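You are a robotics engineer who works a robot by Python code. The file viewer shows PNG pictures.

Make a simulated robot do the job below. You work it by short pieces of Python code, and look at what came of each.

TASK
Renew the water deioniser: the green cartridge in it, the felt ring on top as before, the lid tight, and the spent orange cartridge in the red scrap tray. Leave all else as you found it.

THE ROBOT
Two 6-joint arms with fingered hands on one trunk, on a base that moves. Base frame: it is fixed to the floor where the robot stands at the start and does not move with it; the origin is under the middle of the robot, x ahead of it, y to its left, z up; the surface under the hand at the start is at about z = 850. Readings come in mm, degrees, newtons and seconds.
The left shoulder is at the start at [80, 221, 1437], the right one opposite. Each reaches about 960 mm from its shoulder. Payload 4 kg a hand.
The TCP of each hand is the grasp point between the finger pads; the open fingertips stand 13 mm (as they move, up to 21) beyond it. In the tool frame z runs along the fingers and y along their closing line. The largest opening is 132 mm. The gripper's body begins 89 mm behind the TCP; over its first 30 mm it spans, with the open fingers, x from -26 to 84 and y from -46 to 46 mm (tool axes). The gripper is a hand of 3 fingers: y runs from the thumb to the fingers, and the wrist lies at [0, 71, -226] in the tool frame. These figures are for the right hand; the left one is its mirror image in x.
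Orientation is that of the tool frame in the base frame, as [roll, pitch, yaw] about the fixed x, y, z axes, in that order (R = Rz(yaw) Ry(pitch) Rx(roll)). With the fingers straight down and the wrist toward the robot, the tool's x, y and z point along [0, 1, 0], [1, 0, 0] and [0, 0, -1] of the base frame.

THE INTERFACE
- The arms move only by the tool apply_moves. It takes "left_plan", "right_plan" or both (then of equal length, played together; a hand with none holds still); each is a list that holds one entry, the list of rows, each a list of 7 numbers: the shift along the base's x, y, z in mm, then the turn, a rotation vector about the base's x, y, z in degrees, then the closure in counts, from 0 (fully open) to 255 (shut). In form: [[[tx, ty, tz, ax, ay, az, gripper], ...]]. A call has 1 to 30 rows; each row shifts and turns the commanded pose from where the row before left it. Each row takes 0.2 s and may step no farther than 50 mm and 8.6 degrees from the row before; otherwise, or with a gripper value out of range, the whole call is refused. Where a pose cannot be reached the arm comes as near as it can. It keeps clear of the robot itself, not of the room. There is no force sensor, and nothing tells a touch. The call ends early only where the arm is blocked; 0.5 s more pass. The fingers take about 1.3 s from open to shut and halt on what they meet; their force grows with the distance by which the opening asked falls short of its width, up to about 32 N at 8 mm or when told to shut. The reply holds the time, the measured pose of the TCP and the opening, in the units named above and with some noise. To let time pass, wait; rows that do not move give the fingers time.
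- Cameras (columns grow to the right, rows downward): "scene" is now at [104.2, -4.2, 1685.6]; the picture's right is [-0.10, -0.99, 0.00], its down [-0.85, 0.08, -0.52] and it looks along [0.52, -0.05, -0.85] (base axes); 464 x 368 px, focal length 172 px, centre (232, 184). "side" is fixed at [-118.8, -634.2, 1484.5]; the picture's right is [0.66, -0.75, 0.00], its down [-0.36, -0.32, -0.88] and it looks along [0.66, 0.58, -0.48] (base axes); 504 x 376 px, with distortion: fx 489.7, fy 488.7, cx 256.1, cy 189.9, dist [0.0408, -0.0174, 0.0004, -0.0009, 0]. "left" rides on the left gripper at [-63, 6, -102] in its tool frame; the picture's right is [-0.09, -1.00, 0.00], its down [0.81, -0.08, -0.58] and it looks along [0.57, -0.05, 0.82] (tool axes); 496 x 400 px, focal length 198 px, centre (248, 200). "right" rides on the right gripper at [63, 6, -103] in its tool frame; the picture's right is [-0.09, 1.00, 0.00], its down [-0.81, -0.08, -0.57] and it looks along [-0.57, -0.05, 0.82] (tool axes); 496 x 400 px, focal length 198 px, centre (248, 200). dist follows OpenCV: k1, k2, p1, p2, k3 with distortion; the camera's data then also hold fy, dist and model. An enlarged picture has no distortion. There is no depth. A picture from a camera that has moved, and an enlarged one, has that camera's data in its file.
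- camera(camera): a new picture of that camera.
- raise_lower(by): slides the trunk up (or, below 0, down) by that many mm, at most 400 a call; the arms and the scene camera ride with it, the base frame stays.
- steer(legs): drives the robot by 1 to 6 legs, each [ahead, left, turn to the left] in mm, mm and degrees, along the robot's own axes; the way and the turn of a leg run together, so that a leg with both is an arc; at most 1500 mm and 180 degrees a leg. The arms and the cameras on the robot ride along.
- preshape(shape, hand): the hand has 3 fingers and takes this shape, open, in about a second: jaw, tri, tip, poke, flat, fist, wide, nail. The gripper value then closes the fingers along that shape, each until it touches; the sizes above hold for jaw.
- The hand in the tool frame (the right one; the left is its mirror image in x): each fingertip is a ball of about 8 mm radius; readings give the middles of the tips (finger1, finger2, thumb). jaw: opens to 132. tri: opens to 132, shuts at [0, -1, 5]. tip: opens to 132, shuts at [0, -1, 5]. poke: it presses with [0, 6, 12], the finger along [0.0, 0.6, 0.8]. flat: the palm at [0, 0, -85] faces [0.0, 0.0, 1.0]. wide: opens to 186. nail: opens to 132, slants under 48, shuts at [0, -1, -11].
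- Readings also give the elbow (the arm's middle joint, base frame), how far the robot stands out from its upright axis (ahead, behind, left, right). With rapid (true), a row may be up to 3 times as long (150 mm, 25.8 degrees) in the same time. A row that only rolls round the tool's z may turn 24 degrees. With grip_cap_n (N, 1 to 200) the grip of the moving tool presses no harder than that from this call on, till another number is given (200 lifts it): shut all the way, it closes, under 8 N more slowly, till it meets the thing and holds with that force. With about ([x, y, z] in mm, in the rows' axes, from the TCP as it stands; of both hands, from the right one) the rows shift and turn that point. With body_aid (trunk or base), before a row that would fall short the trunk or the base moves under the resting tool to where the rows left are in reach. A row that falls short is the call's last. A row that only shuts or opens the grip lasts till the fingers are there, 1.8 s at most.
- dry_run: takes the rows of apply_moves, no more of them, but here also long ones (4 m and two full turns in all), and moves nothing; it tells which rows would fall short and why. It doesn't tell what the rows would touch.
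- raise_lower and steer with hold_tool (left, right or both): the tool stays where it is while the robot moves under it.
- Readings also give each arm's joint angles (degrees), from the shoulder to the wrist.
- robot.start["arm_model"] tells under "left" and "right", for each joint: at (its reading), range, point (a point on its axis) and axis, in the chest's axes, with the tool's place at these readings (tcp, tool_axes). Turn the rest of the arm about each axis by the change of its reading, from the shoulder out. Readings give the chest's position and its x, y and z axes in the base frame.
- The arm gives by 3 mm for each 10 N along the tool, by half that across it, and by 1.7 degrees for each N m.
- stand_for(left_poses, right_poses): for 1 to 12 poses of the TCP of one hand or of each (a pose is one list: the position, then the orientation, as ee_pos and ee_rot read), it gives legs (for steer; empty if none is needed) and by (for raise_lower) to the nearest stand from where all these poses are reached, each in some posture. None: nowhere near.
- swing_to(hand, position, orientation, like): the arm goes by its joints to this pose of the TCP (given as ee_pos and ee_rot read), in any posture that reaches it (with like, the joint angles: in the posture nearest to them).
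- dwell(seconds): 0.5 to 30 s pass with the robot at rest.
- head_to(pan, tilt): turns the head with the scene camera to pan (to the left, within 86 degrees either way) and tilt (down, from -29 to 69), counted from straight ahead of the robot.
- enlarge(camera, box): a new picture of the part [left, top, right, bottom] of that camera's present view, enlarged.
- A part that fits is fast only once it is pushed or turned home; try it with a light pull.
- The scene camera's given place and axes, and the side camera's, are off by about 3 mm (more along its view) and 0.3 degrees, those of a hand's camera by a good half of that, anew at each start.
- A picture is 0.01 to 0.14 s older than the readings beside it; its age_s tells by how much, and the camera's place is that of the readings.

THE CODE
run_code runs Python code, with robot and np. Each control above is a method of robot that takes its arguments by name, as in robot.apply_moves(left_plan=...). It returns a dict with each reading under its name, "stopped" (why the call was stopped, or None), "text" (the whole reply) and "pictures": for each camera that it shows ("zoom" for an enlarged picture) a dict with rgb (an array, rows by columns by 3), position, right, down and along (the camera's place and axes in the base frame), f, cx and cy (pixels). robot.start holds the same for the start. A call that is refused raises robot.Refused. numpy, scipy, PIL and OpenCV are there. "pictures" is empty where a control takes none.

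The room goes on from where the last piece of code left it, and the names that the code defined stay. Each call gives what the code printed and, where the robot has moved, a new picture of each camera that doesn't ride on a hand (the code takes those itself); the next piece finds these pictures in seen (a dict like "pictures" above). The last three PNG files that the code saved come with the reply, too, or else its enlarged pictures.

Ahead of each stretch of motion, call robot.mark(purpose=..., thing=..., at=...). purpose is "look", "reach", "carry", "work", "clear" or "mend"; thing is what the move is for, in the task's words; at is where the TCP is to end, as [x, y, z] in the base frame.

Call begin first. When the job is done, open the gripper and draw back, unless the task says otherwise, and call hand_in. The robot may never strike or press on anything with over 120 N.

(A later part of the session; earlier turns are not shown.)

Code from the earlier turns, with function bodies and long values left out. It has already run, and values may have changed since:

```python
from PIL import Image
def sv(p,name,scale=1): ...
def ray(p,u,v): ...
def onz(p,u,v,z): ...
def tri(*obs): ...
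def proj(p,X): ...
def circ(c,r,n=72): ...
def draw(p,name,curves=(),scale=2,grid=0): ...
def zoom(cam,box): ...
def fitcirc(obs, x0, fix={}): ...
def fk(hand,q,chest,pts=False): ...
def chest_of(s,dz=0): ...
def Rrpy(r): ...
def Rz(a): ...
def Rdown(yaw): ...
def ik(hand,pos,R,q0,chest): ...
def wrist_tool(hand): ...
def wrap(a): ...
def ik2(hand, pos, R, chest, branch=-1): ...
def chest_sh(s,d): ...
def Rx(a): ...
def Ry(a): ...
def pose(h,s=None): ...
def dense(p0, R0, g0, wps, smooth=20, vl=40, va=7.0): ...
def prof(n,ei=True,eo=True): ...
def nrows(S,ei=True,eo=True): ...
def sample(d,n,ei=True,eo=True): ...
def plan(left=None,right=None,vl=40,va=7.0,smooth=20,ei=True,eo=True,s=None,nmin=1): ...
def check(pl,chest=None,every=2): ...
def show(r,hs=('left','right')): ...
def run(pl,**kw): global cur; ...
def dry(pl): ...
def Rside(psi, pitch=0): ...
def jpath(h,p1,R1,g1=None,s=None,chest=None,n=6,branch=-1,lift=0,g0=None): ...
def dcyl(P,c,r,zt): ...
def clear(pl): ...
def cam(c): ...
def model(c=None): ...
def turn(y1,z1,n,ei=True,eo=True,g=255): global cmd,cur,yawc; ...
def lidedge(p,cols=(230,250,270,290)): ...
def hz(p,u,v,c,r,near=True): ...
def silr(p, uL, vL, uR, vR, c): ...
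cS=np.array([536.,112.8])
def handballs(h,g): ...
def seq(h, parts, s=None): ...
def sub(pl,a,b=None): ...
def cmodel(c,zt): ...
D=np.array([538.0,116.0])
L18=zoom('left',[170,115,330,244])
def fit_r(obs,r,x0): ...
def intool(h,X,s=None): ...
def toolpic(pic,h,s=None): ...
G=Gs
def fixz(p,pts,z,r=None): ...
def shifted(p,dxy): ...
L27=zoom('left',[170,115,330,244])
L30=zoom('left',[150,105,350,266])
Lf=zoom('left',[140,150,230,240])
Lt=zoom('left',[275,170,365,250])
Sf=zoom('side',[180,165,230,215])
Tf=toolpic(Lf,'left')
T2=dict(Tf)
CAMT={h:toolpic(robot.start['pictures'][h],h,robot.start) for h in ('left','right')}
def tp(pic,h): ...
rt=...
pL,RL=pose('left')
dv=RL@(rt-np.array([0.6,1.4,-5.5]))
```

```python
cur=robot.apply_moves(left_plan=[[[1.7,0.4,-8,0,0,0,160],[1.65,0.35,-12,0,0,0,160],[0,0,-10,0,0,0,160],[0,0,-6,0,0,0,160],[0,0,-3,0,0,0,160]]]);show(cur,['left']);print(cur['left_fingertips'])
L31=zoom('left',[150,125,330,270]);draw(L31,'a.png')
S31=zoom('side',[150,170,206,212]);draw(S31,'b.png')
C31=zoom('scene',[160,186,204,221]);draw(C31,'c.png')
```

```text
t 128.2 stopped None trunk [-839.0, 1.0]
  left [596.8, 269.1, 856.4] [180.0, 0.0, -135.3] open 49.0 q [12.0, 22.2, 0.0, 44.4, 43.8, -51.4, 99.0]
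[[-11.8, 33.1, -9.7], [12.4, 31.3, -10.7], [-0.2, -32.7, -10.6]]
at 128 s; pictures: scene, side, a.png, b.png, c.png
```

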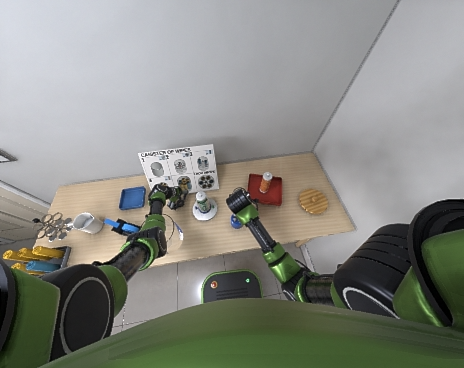

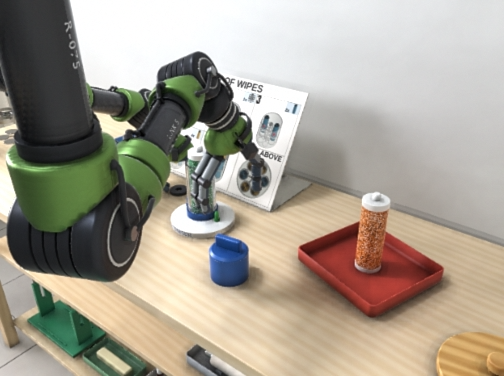

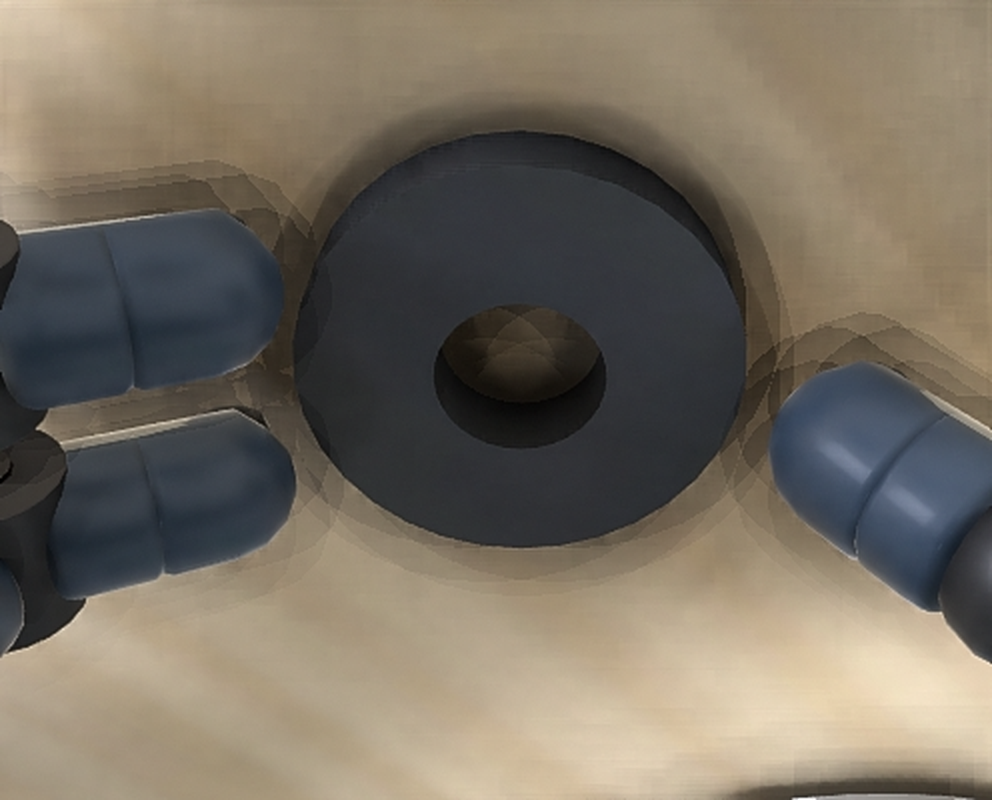

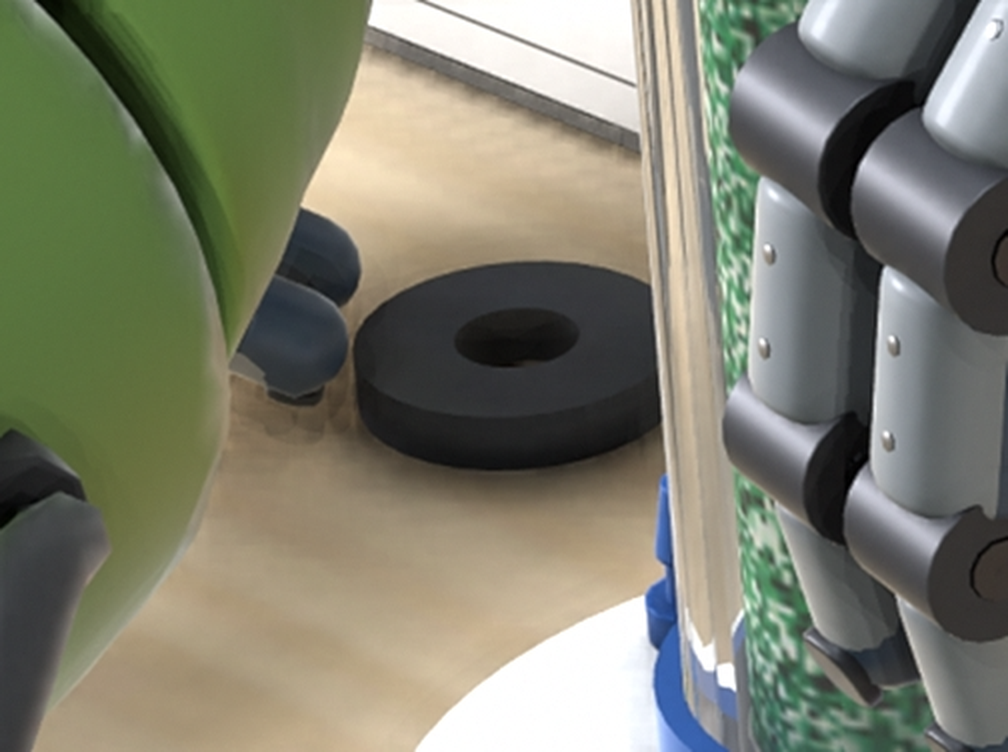

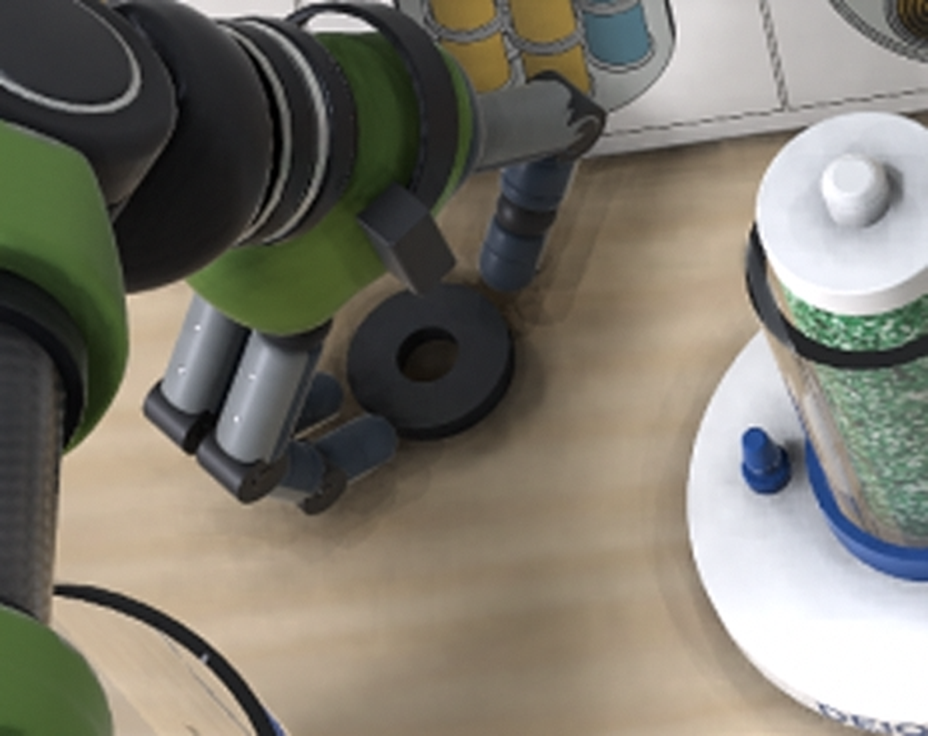

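```python
rt,_=fit_r([(tp(L31,'left'),[(295,365),(746,350),(522,547),(520,163),(370,493),(680,490)])],24,[0,0,-5]);print('ring now',rt)
pL,RL=pose('left');Xs=np.array([591.3,265.3])
def zat(pic,u,v,xy):
    o,d=ray(pic,u/2,v/2);t=(xy-o[:2])@d[:2]/(d[:2]@d[:2]);return o+t*d
c=np.array([rt[0]+0.3,rt[1]-1.45,0])
for nm,t,uv in (('ball f2',[12,32.3,0],(293,345)),('nail near edge',[17,33,0],(298,405)),('ball f1',[-12,32.3,0],(306,263))):
    xy=Xs+(RL@(np.array(t)-c))[:2];print(nm,xy,zat(S31,*uv,xy))
print('ring top',zat(S31,517,337,Xs))
```

```text
ring now [ 0.6  2.8 -4.8]
ball f2 [561.6 279.5] [562.4 279.  871.2]
nail near edge [557.6 276.5] [559.4 275.2 863.9]
ball f1 [578.7 296.4] [579.  296.1 871.9]
ring top [592.  264.7 865.5]
at 128 s; pictures: none, as the robot has not moved
```

```python
cur=robot.apply_moves(left_plan=[[[-0.7,-0.3,-4.5,0,0,0,160],[0,0,-2.5,0,0,0,160],[0,0,-1.2,0,0,0,160],[0,0,0,0,0,0,255]]],grip_cap_n=5);G['left']=255;show(cur,['left']);print(cur['left_fingertips'])
L32=zoom('left',[150,125,330,270]);draw(L32,'a.png')
S32=zoom('side',[150,170,206,212]);draw(S32,'b.png')
```

```text
t 130.0 stopped None trunk [-839.0, 1.0]
  left [598.7, 270.5, 848.8] [-179.8, 0.1, -135.4] open 40.8 q [12.1, 23.3, 0.0, 41.1, 45.3, -49.8, 96.8]
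[[-11.1, 28.9, -11.1], [11.9, 27.8, -10.8], [0.1, -30.2, -11.6]]
at 130 s; pictures: scene, side, a.png, b.png
```

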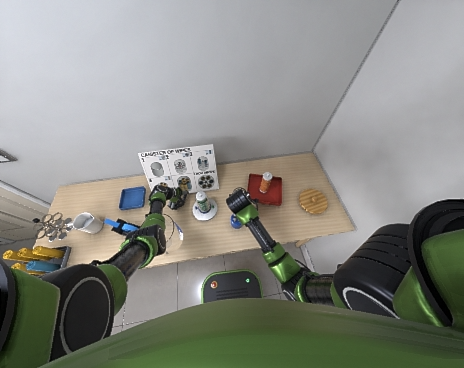

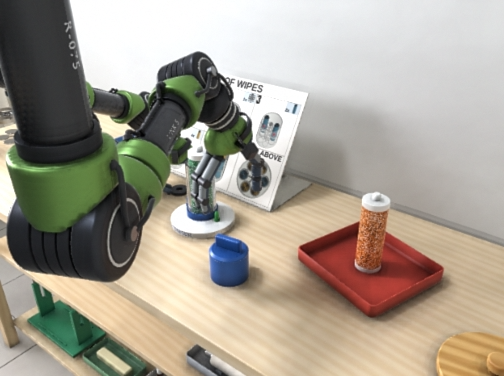

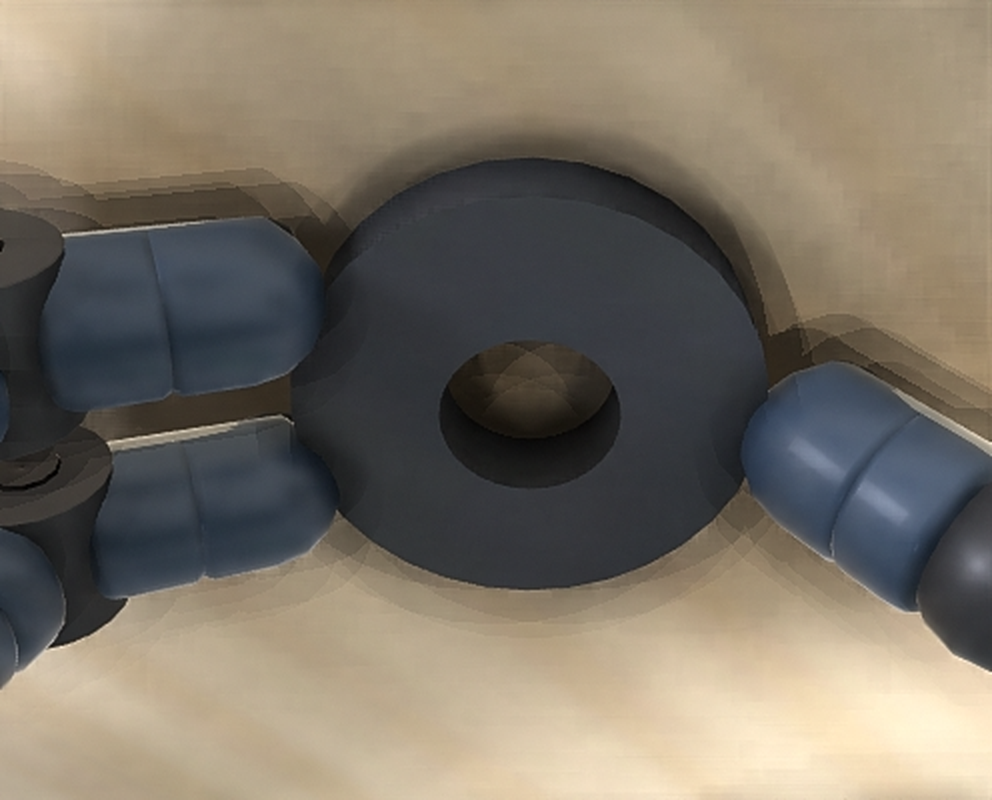

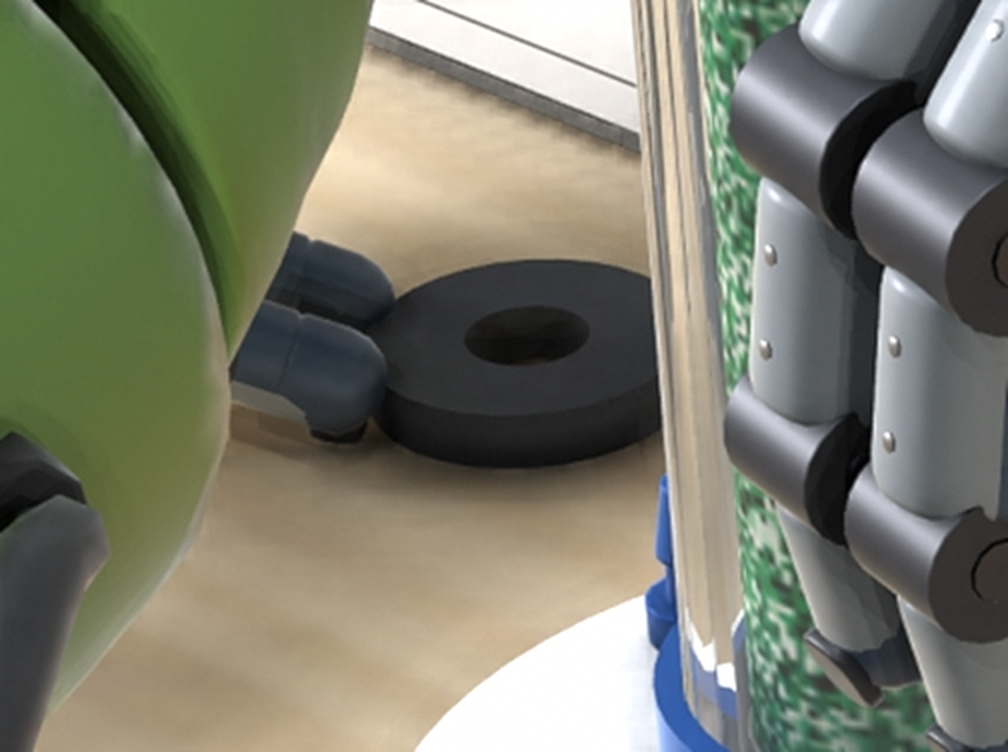

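```python
robot.mark(purpose='carry',thing='felt ring onto the green cartridge',at=[539,115,1032])
cur=robot.apply_moves(left_plan=[[[0,0,3,0,0,0,255],[0,0,6,0,0,0,255],[0,0,6,0,0,0,255]]]);show(cur,['left']);print(cur['left_fingertips'])
L33=zoom('left',[150,125,330,270]);draw(L33,'a.png')
S33=zoom('side',[150,165,206,207]);draw(S33,'b.png')
```

```text
t 131.1 stopped None trunk [-839.0, 1.0]
  left [595.5, 270.1, 860.9] [-180.0, 0.0, -135.3] open 40.8 q [12.0, 21.2, 0.0, 47.1, 42.9, -52.7, 100.5]
[[-11.9, 27.6, -10.9], [11.9, 27.8, -10.8], [-0.3, -29.0, -12.8]]
at 131 s; pictures: scene, side, a.png, b.png
```

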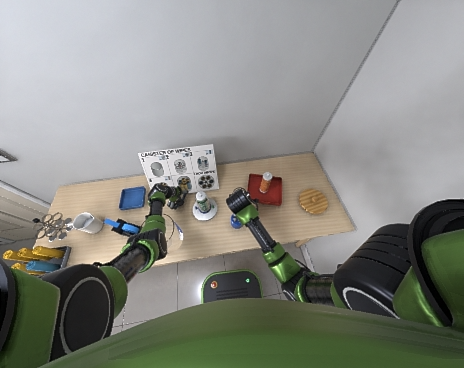

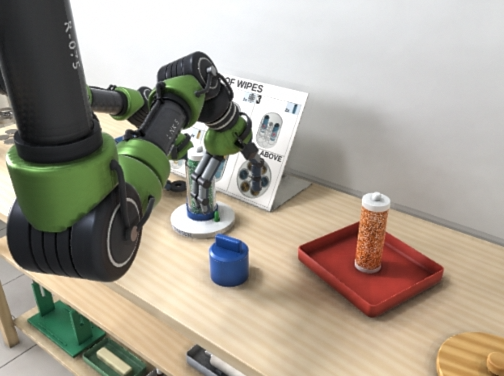

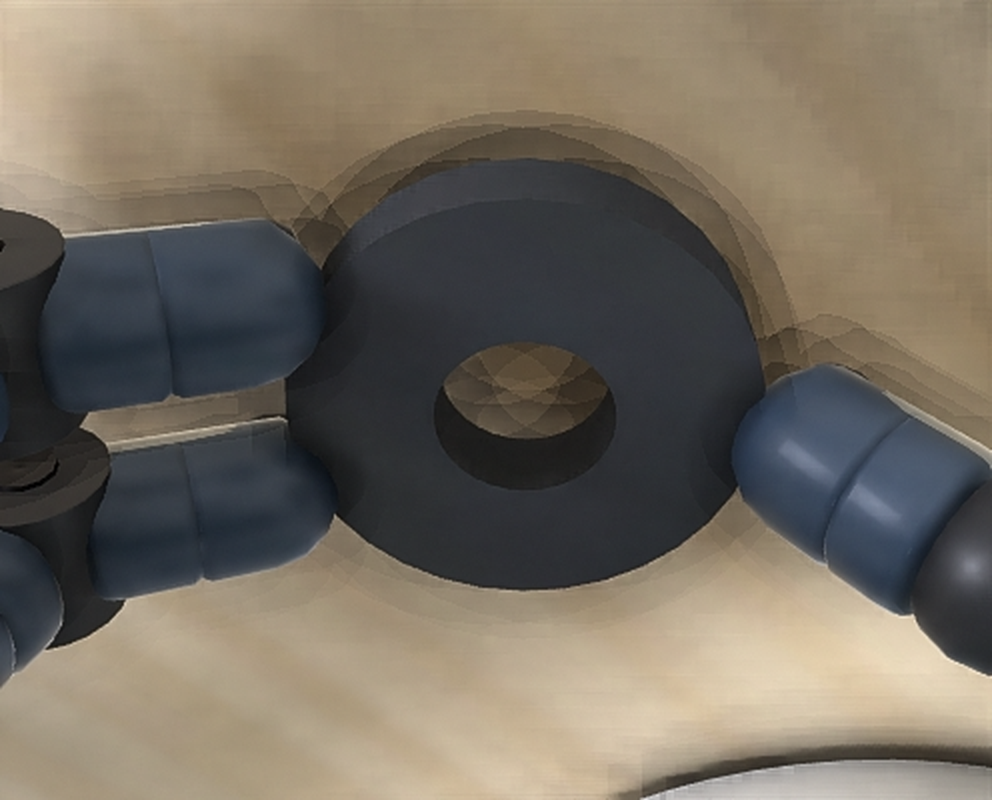

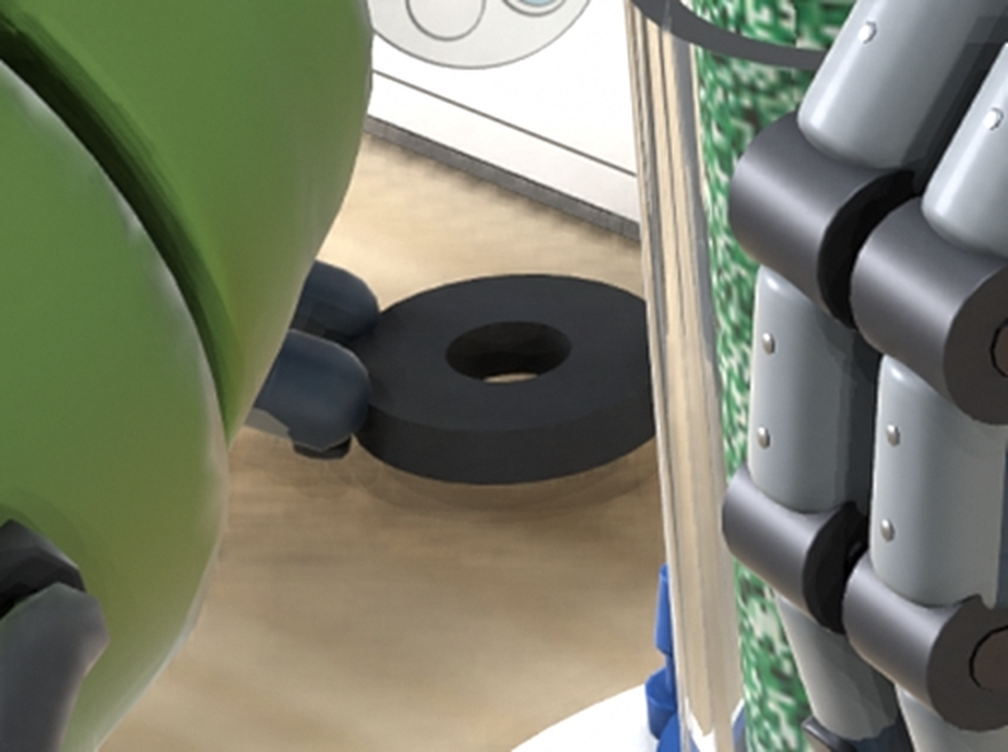

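```python
cur=robot.dwell(seconds=2);show(cur,['left']);print(cur['left_fingertips'])
L34=zoom('left',[150,125,330,270]);draw(L34,'a.png')
def diffimg(a,b,name):
    A=np.asarray(a['rgb']).astype(float).mean(2);B=np.asarray(b['rgb']).astype(float).mean(2)
    Image.fromarray(np.clip(128+4*(B-A),0,255).astype(np.uint8)).resize((992,800)).save(name)
diffimg(L33,L34,'b.png')
```

```text
t 133.1 stopped None trunk [-839.0, 1.0]
  left [596.0, 269.6, 861.1] [-180.0, 0.0, -135.3] open 40.8 q [11.9, 21.2, 0.0, 47.2, 42.9, -52.7, 100.6]
[[-11.9, 27.6, -10.9], [11.9, 27.8, -10.8], [-0.3, -29.0, -12.8]]
at 133 s; pictures: scene, side, a.png, b.png
```

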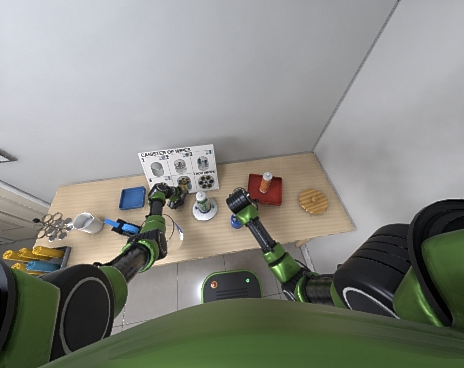

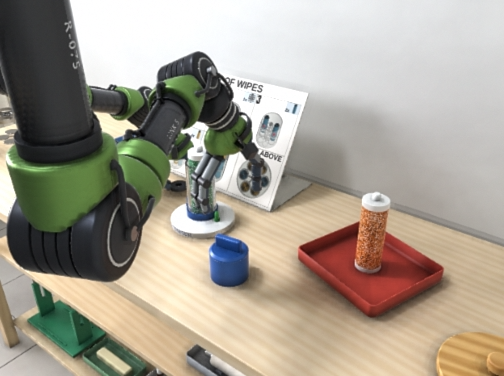

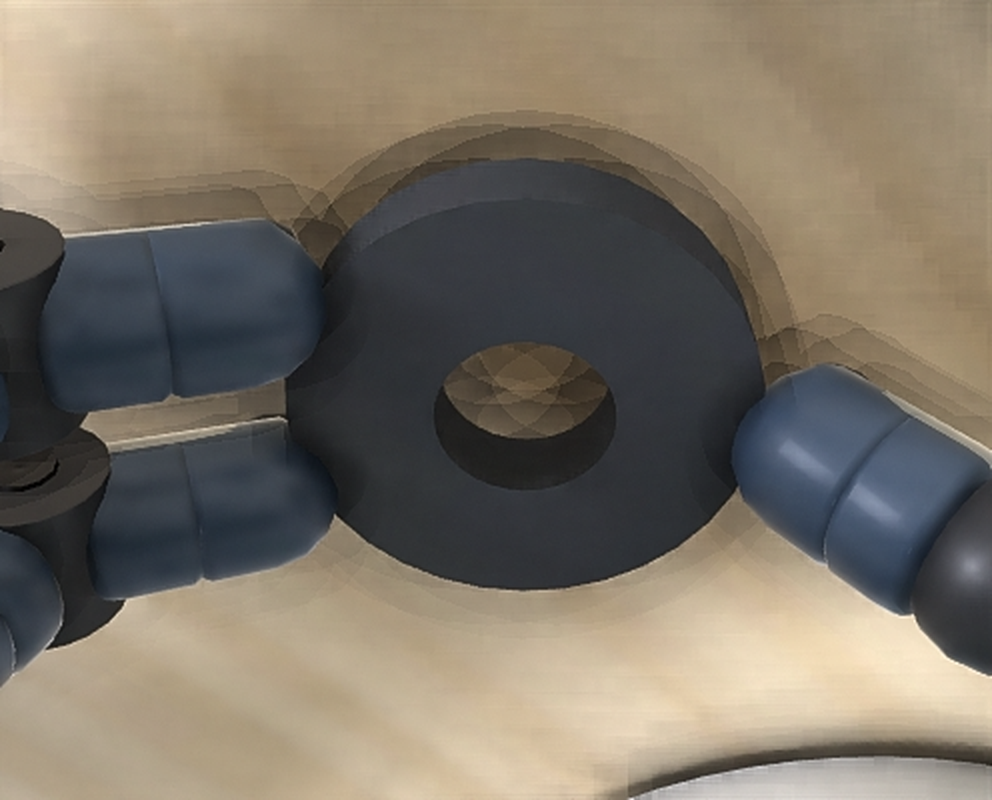

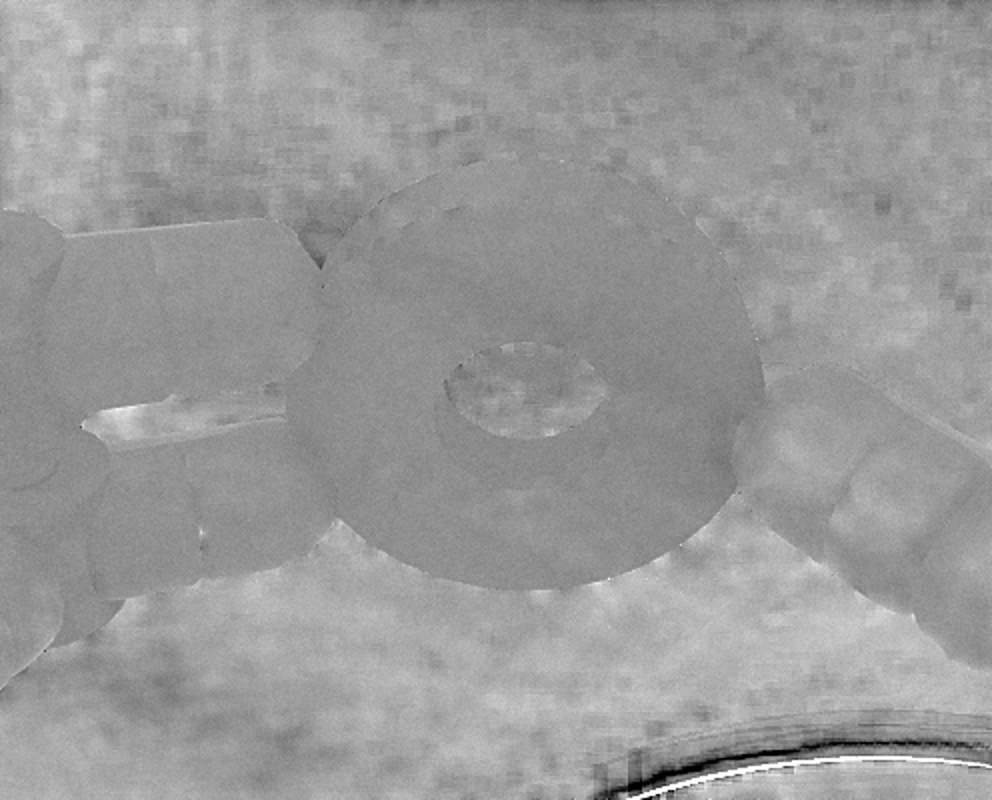

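```python
rt,_=fit_r([(tp(L34,'left'),[(285,400),(765,390),(525,589),(525,199),(380,546),(680,540),(400,230),(650,228)])],24,[0,0,-11]);print('ring in hand',rt,_)
pL,RL=pose('left')
tgt=np.array([541.2,113.6,0])+RL@np.array([-0.9-rt[0],3.5-rt[1],0]);print(tgt)
L_=seq('left',[([([596,268,960],None,255),([585,235,1050],None,255),([555,155,1064],None,255),([tgt[0],tgt[1],1062],None,255),([tgt[0],tgt[1],1053],None,255)],None,dict(vl=16,smooth=14))])
pl={'left':L_};G0=G['left'];G['left']=160;clear({'left':([r[:6]+[160] for r in L_[0]],L_[1]+[0,0,15],L_[2])});G['left']=G0
print(len(L_[0]));t=robot.dry_run(left_plan=[L_[0][:30]])['text'];print(t);assert 'every row' in t
print(L_[1][12:])
```

```text
ring in hand [  1.    2.3 -11.7] [ 0.3  0.3  0.  -0.1 -0.1 -0.2 -0.3  0. ]
[541.7 115.8  -0. ]
left {'tube': (48, 24), 'glass': (51, 0), 'lid': (201, 24), 'orange': (317, 24), 'cart': (8, 24), 'table': (12, 0), 'sign': (29, 0)}
hands 130 24
24
every row is in reach
left fingertips at the last pose, as now bent (base frame): [[531.0, 144.0, 1065.0], [514.0, 127.0, 1065.0], [562.0, 95.0, 1066.0]]
[[ 588.9  246.7 1018.1]
 [ 587.   241.  1032.2]
 [ 584.1  232.9 1044.7]
 [ 579.5  220.3 1051.7]
 [ 574.2  206.3 1055. ]
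 [ 568.9  192.2 1057.5]
 [ 563.6  178.  1059.9]
 [ 558.4  163.8 1062. ]
 [ 553.2  149.4 1063. ]
 [ 548.2  135.  1062.4]
 [ 544.7  124.5 1059.8]
 [ 542.6  118.4 1055.6]
 [ 541.7  115.8 1053. ]]
at 133 s; pictures: scene, side
```

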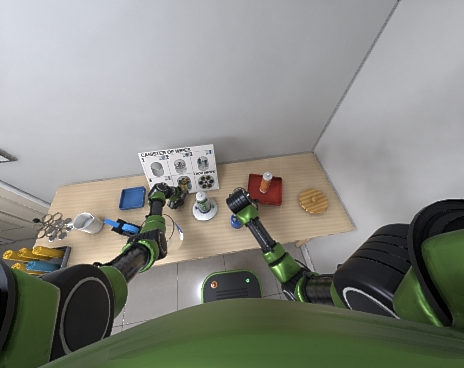

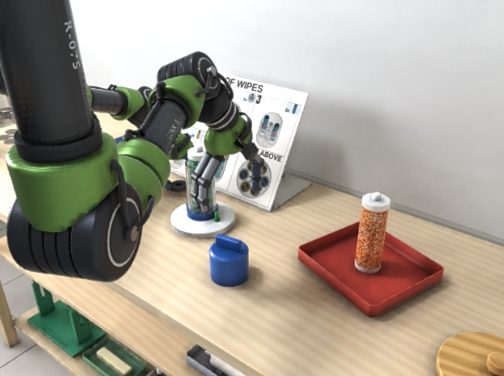

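```python
run(pl);print(cur['left_fingertips'])
L35=zoom('left',[150,105,330,250]);draw(L35,'a.png')
R35=zoom('right',[165,290,275,360]);draw(R35,'b.png')
S35=zoom('side',[170,122,226,164]);draw(S35,'c.png')
```

```text
t 138.4 stopped None trunk [-839.0, 1.0]
  left [541.8, 115.6, 1054.6] [-179.8, -0.3, -135.3] open 40.8 q [-7.5, 5.7, 0.0, 101.3, 24.4, -74.8, 142.7]
[[-11.9, 27.6, -10.9], [11.9, 27.8, -10.8], [-0.3, -29.0, -12.8]]
at 138 s; pictures: scene, side, a.png, b.png, c.png
```

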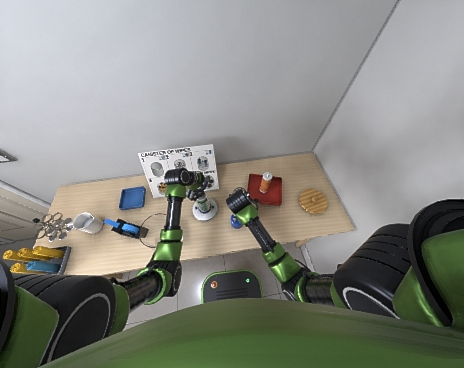

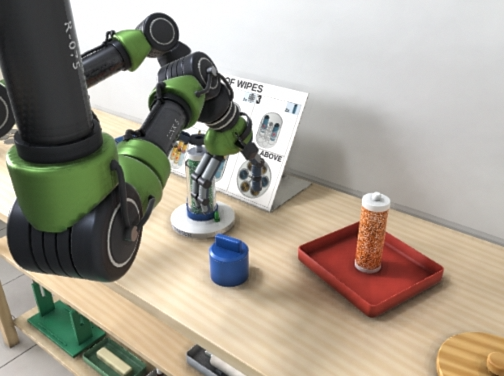

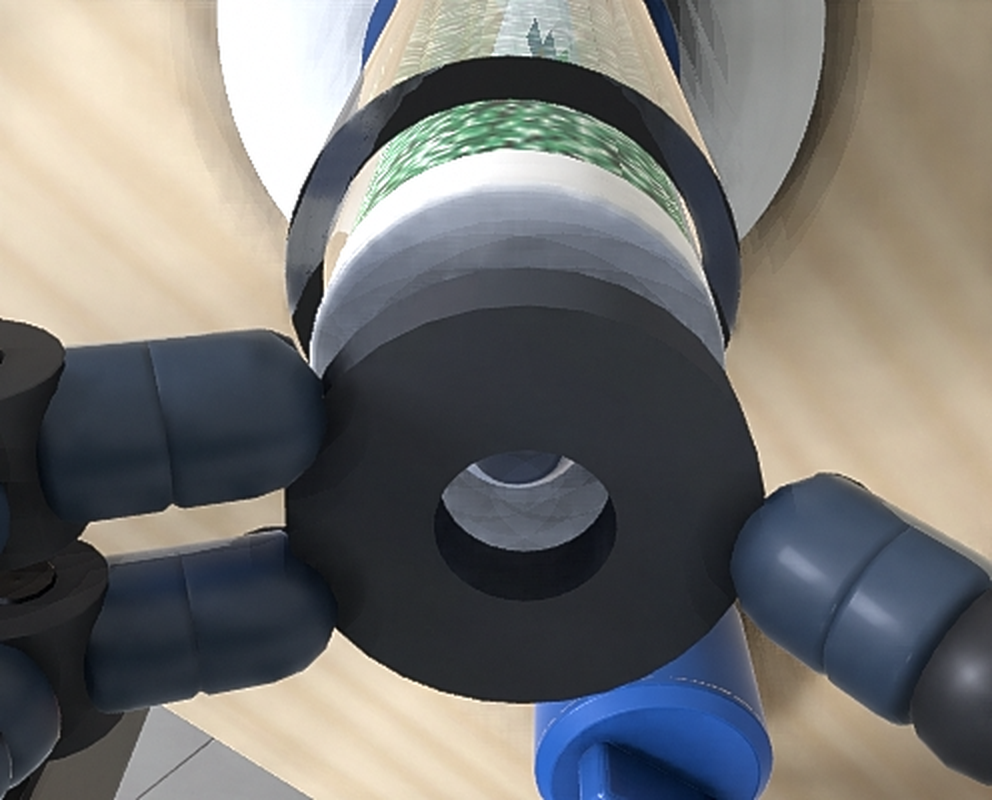

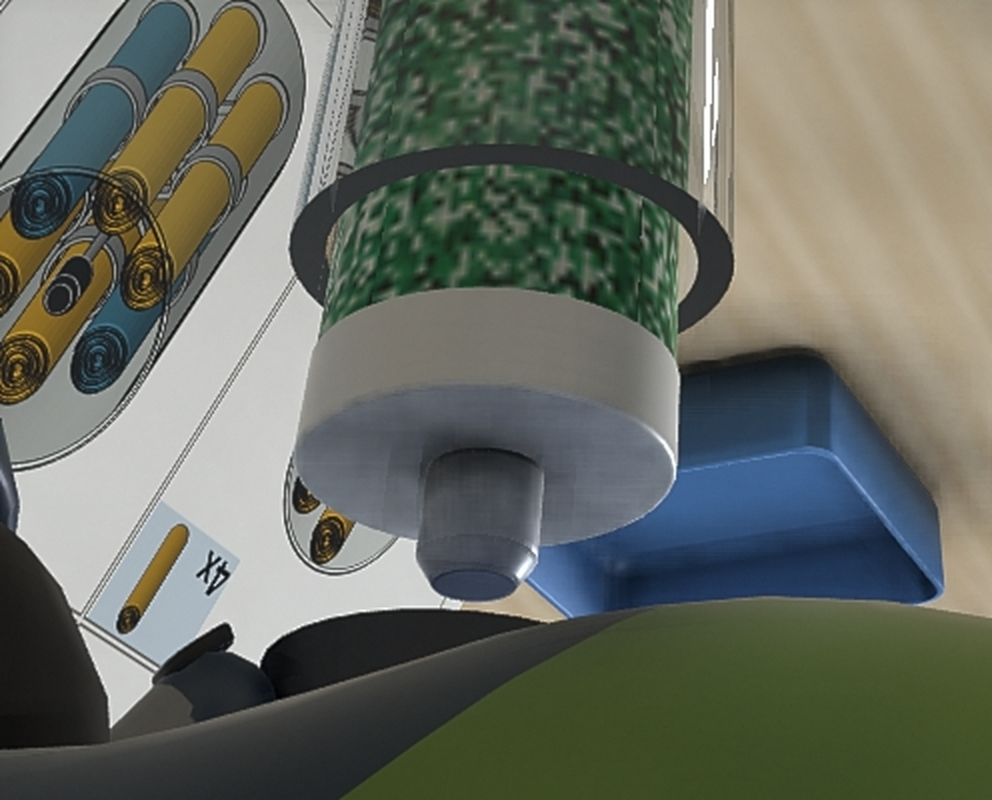

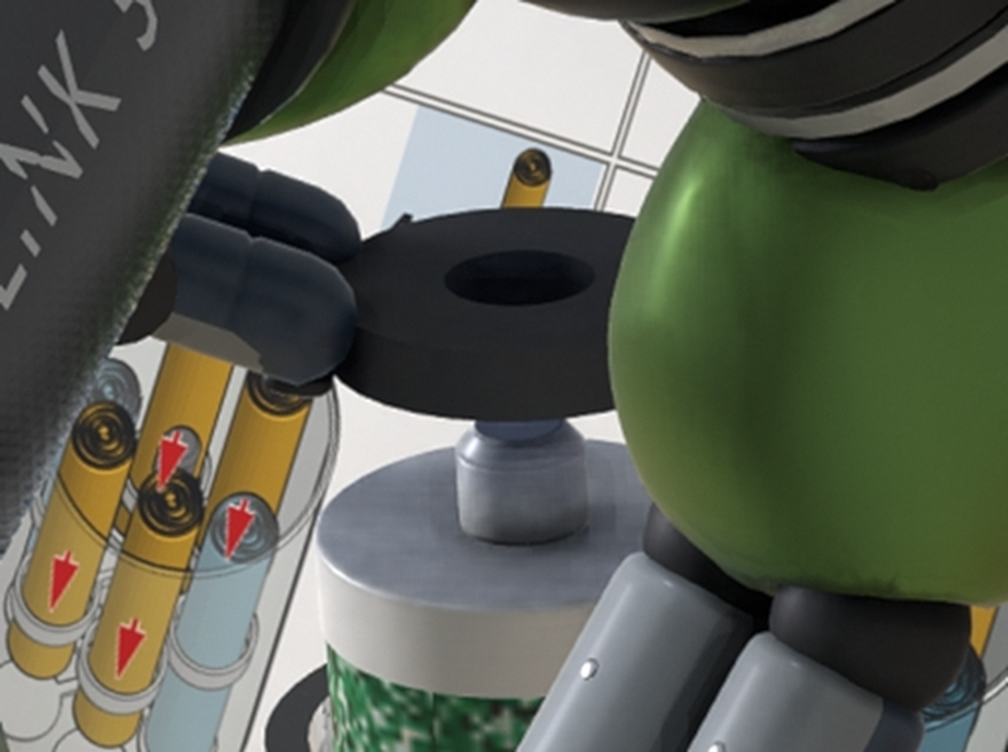

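```python
T35=tp(L35,'left')
rt,e1=fit_r([(T35,[(285,510),(764,500),(525,702),(525,307),(380,658),(680,650),(400,340),(650,338)])],24,[0,0,-11])
cp,e2=fit_r([(T35,[(310,370),(725,365),(520,184),(380,232),(660,238),(525,550)])],26,[0,0,20])
print(rt,e1,cp,e2)
print('peg top in tool',onz(T35,520/2,443/2,cp[2]-13.7))
# side and right cameras: lateral offsets
print('side',silr(S35,444,278,595,276,cS),silr(S35,456,470,586,470,cS))
print('right',silr(R35,416,550,539,560,D),silr(R35,261,665,680,470,D),silr(R35,297,455,678,472,D))
print('heights',zat(S35,519,277,cS),zat(S35,520,422,cS))
print(R35['right'],S35['right'])
```

```text
[  0.8   2.4 -12.1] [ 0.1  0.2  0.3  0.1 -0.1 -0.4 -0.3  0.1] [ 2.4  3.4 21.2] [ 0.3  0.3 -0.  -0.2 -0.1 -0.2]
peg top in tool [2.5 3.  7.5]
side (np.float64(9.1), np.float64(-2.23)) (np.float64(7.92), np.float64(-0.98))
right (np.float64(-8.02), np.float64(-1.79)) (np.float64(-25.55), np.float64(-1.24)) (np.float64(-25.58), np.float64(-1.53))
heights [ 537.6  111.4 1070.8] [ 536.9  112.  1051.7]
[-1.   0.3  0. ] [ 0.7 -0.7  0. ]
at 138 s; pictures: none, as the robot has not moved
```

```python
rows=[[-1.6,-0.2,-3,0,0,0,255],[0,0,-5,0,0,0,255],[0,0,-4,0,0,0,255],[0,0,-4,0,0,0,255],[0,0,-4,0,0,0,255],[0,0,-2.6,0,0,0,255]]
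cur=robot.apply_moves(left_plan=[rows]);show(cur,['left']);print(cur['left_fingertips'])
L36=zoom('left',[150,105,330,250]);draw(L36,'a.png')
R36=zoom('right',[165,290,275,360]);draw(R36,'b.png')
S36=zoom('side',[170,122,226,164]);draw(S36,'c.png')
```

```text
t 140.8 stopped None trunk [-839.0, 1.0]
  left [541.1, 115.6, 1032.0] [-179.7, -0.3, -135.3] open 40.4 q [-7.5, 5.0, 0.0, 98.3, 25.0, -71.3, 141.1]
[[-11.9, 27.6, -10.9], [11.2, 26.8, -11.2], [-0.3, -29.0, -12.8]]
at 141 s; pictures: scene, side, a.png, b.png, c.png
```

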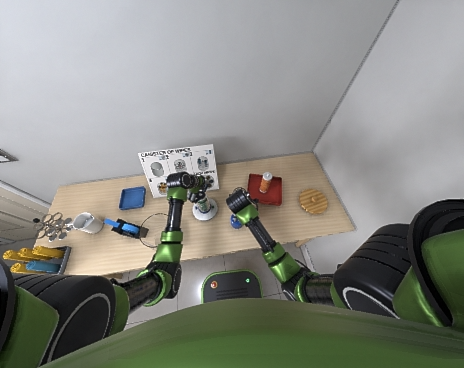

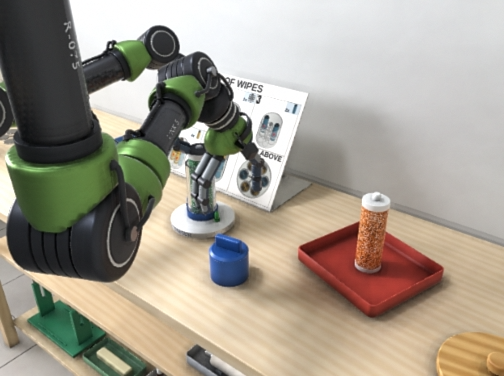

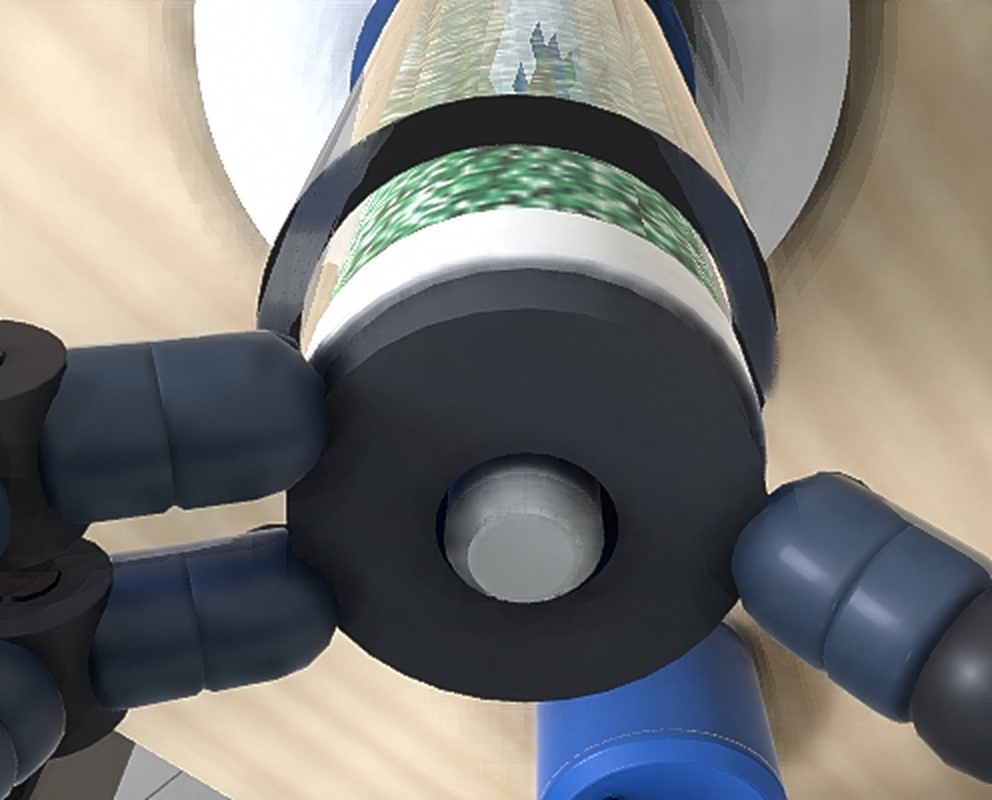

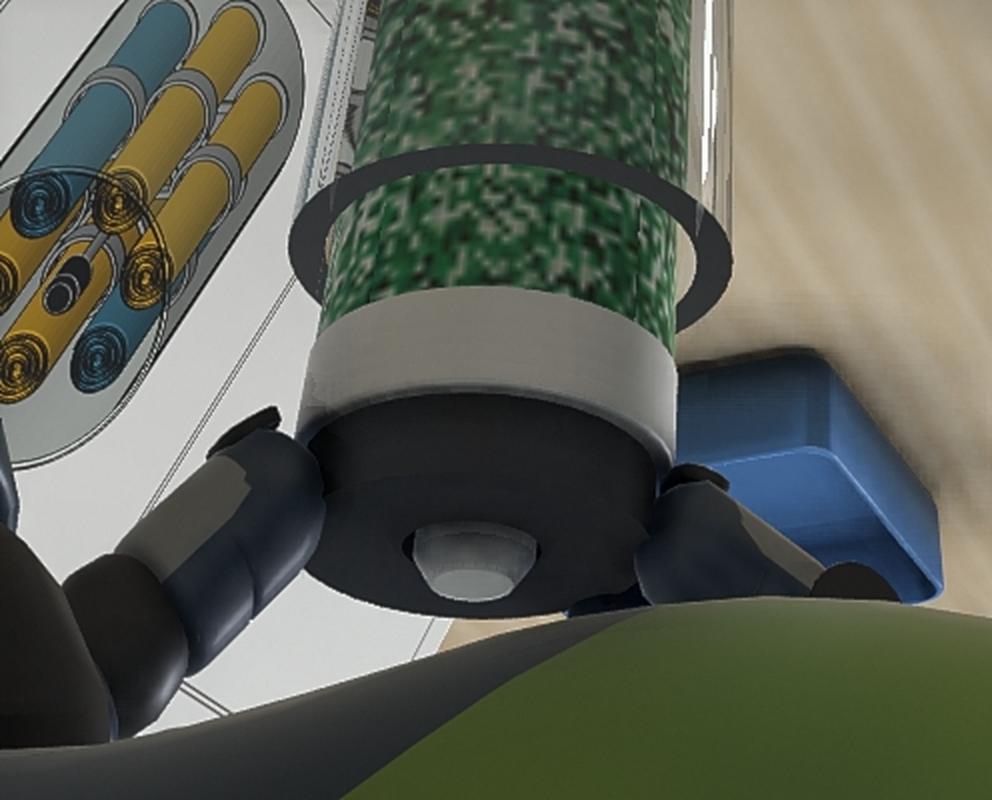

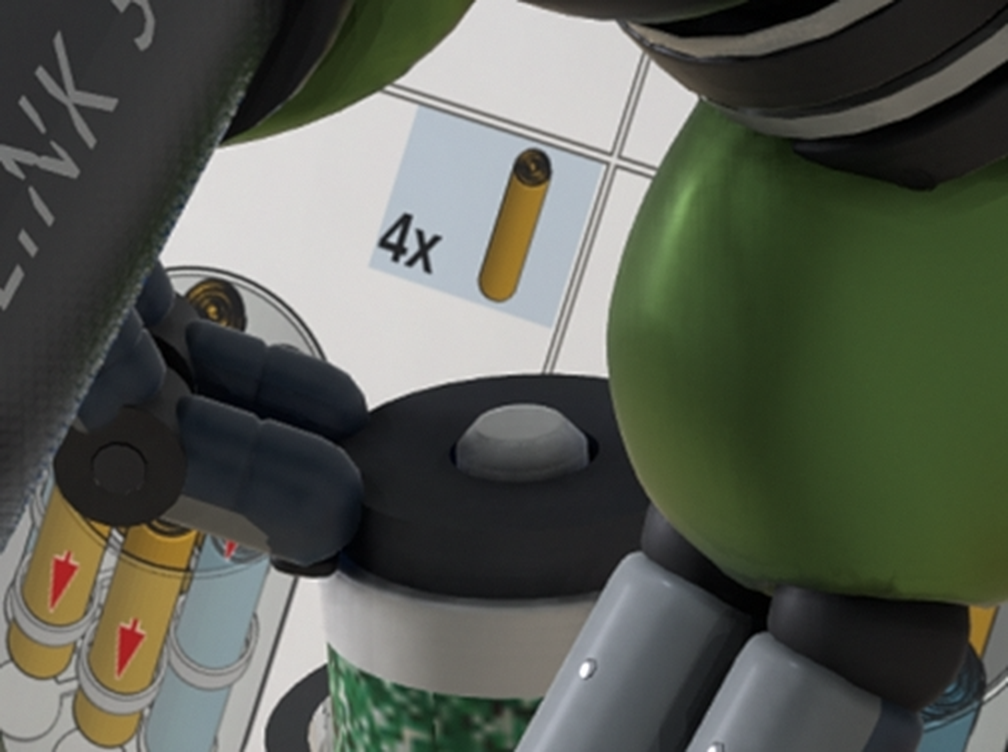

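```python
robot.mark(purpose='clear',thing='felt ring',at=[541,115,1032])
cur=robot.preshape(shape='jaw',hand='left');G['left']=0;show(cur)
R37=zoom('right',[165,290,275,360]);draw(R37,'b.png')
R38=zoom('right',[205,80,305,170]);draw(R38,'a.png')
```

```text
t 141.7 stopped None trunk [-839.0, 1.0]
  left [540.9, 115.8, 1031.3] [-179.9, -0.4, -135.3] open 129.3 q [-7.5, 5.0, 0.0, 98.1, 24.9, -71.3, 141.0]
  right [444.8, -73.8, 1034.3] [179.8, -0.1, -101.8] open 103.2 q [-29.0, -6.5, 0.0, 111.6, -25.8, -74.4, -139.1]
at 142 s; pictures: scene, side, b.png, a.png
```

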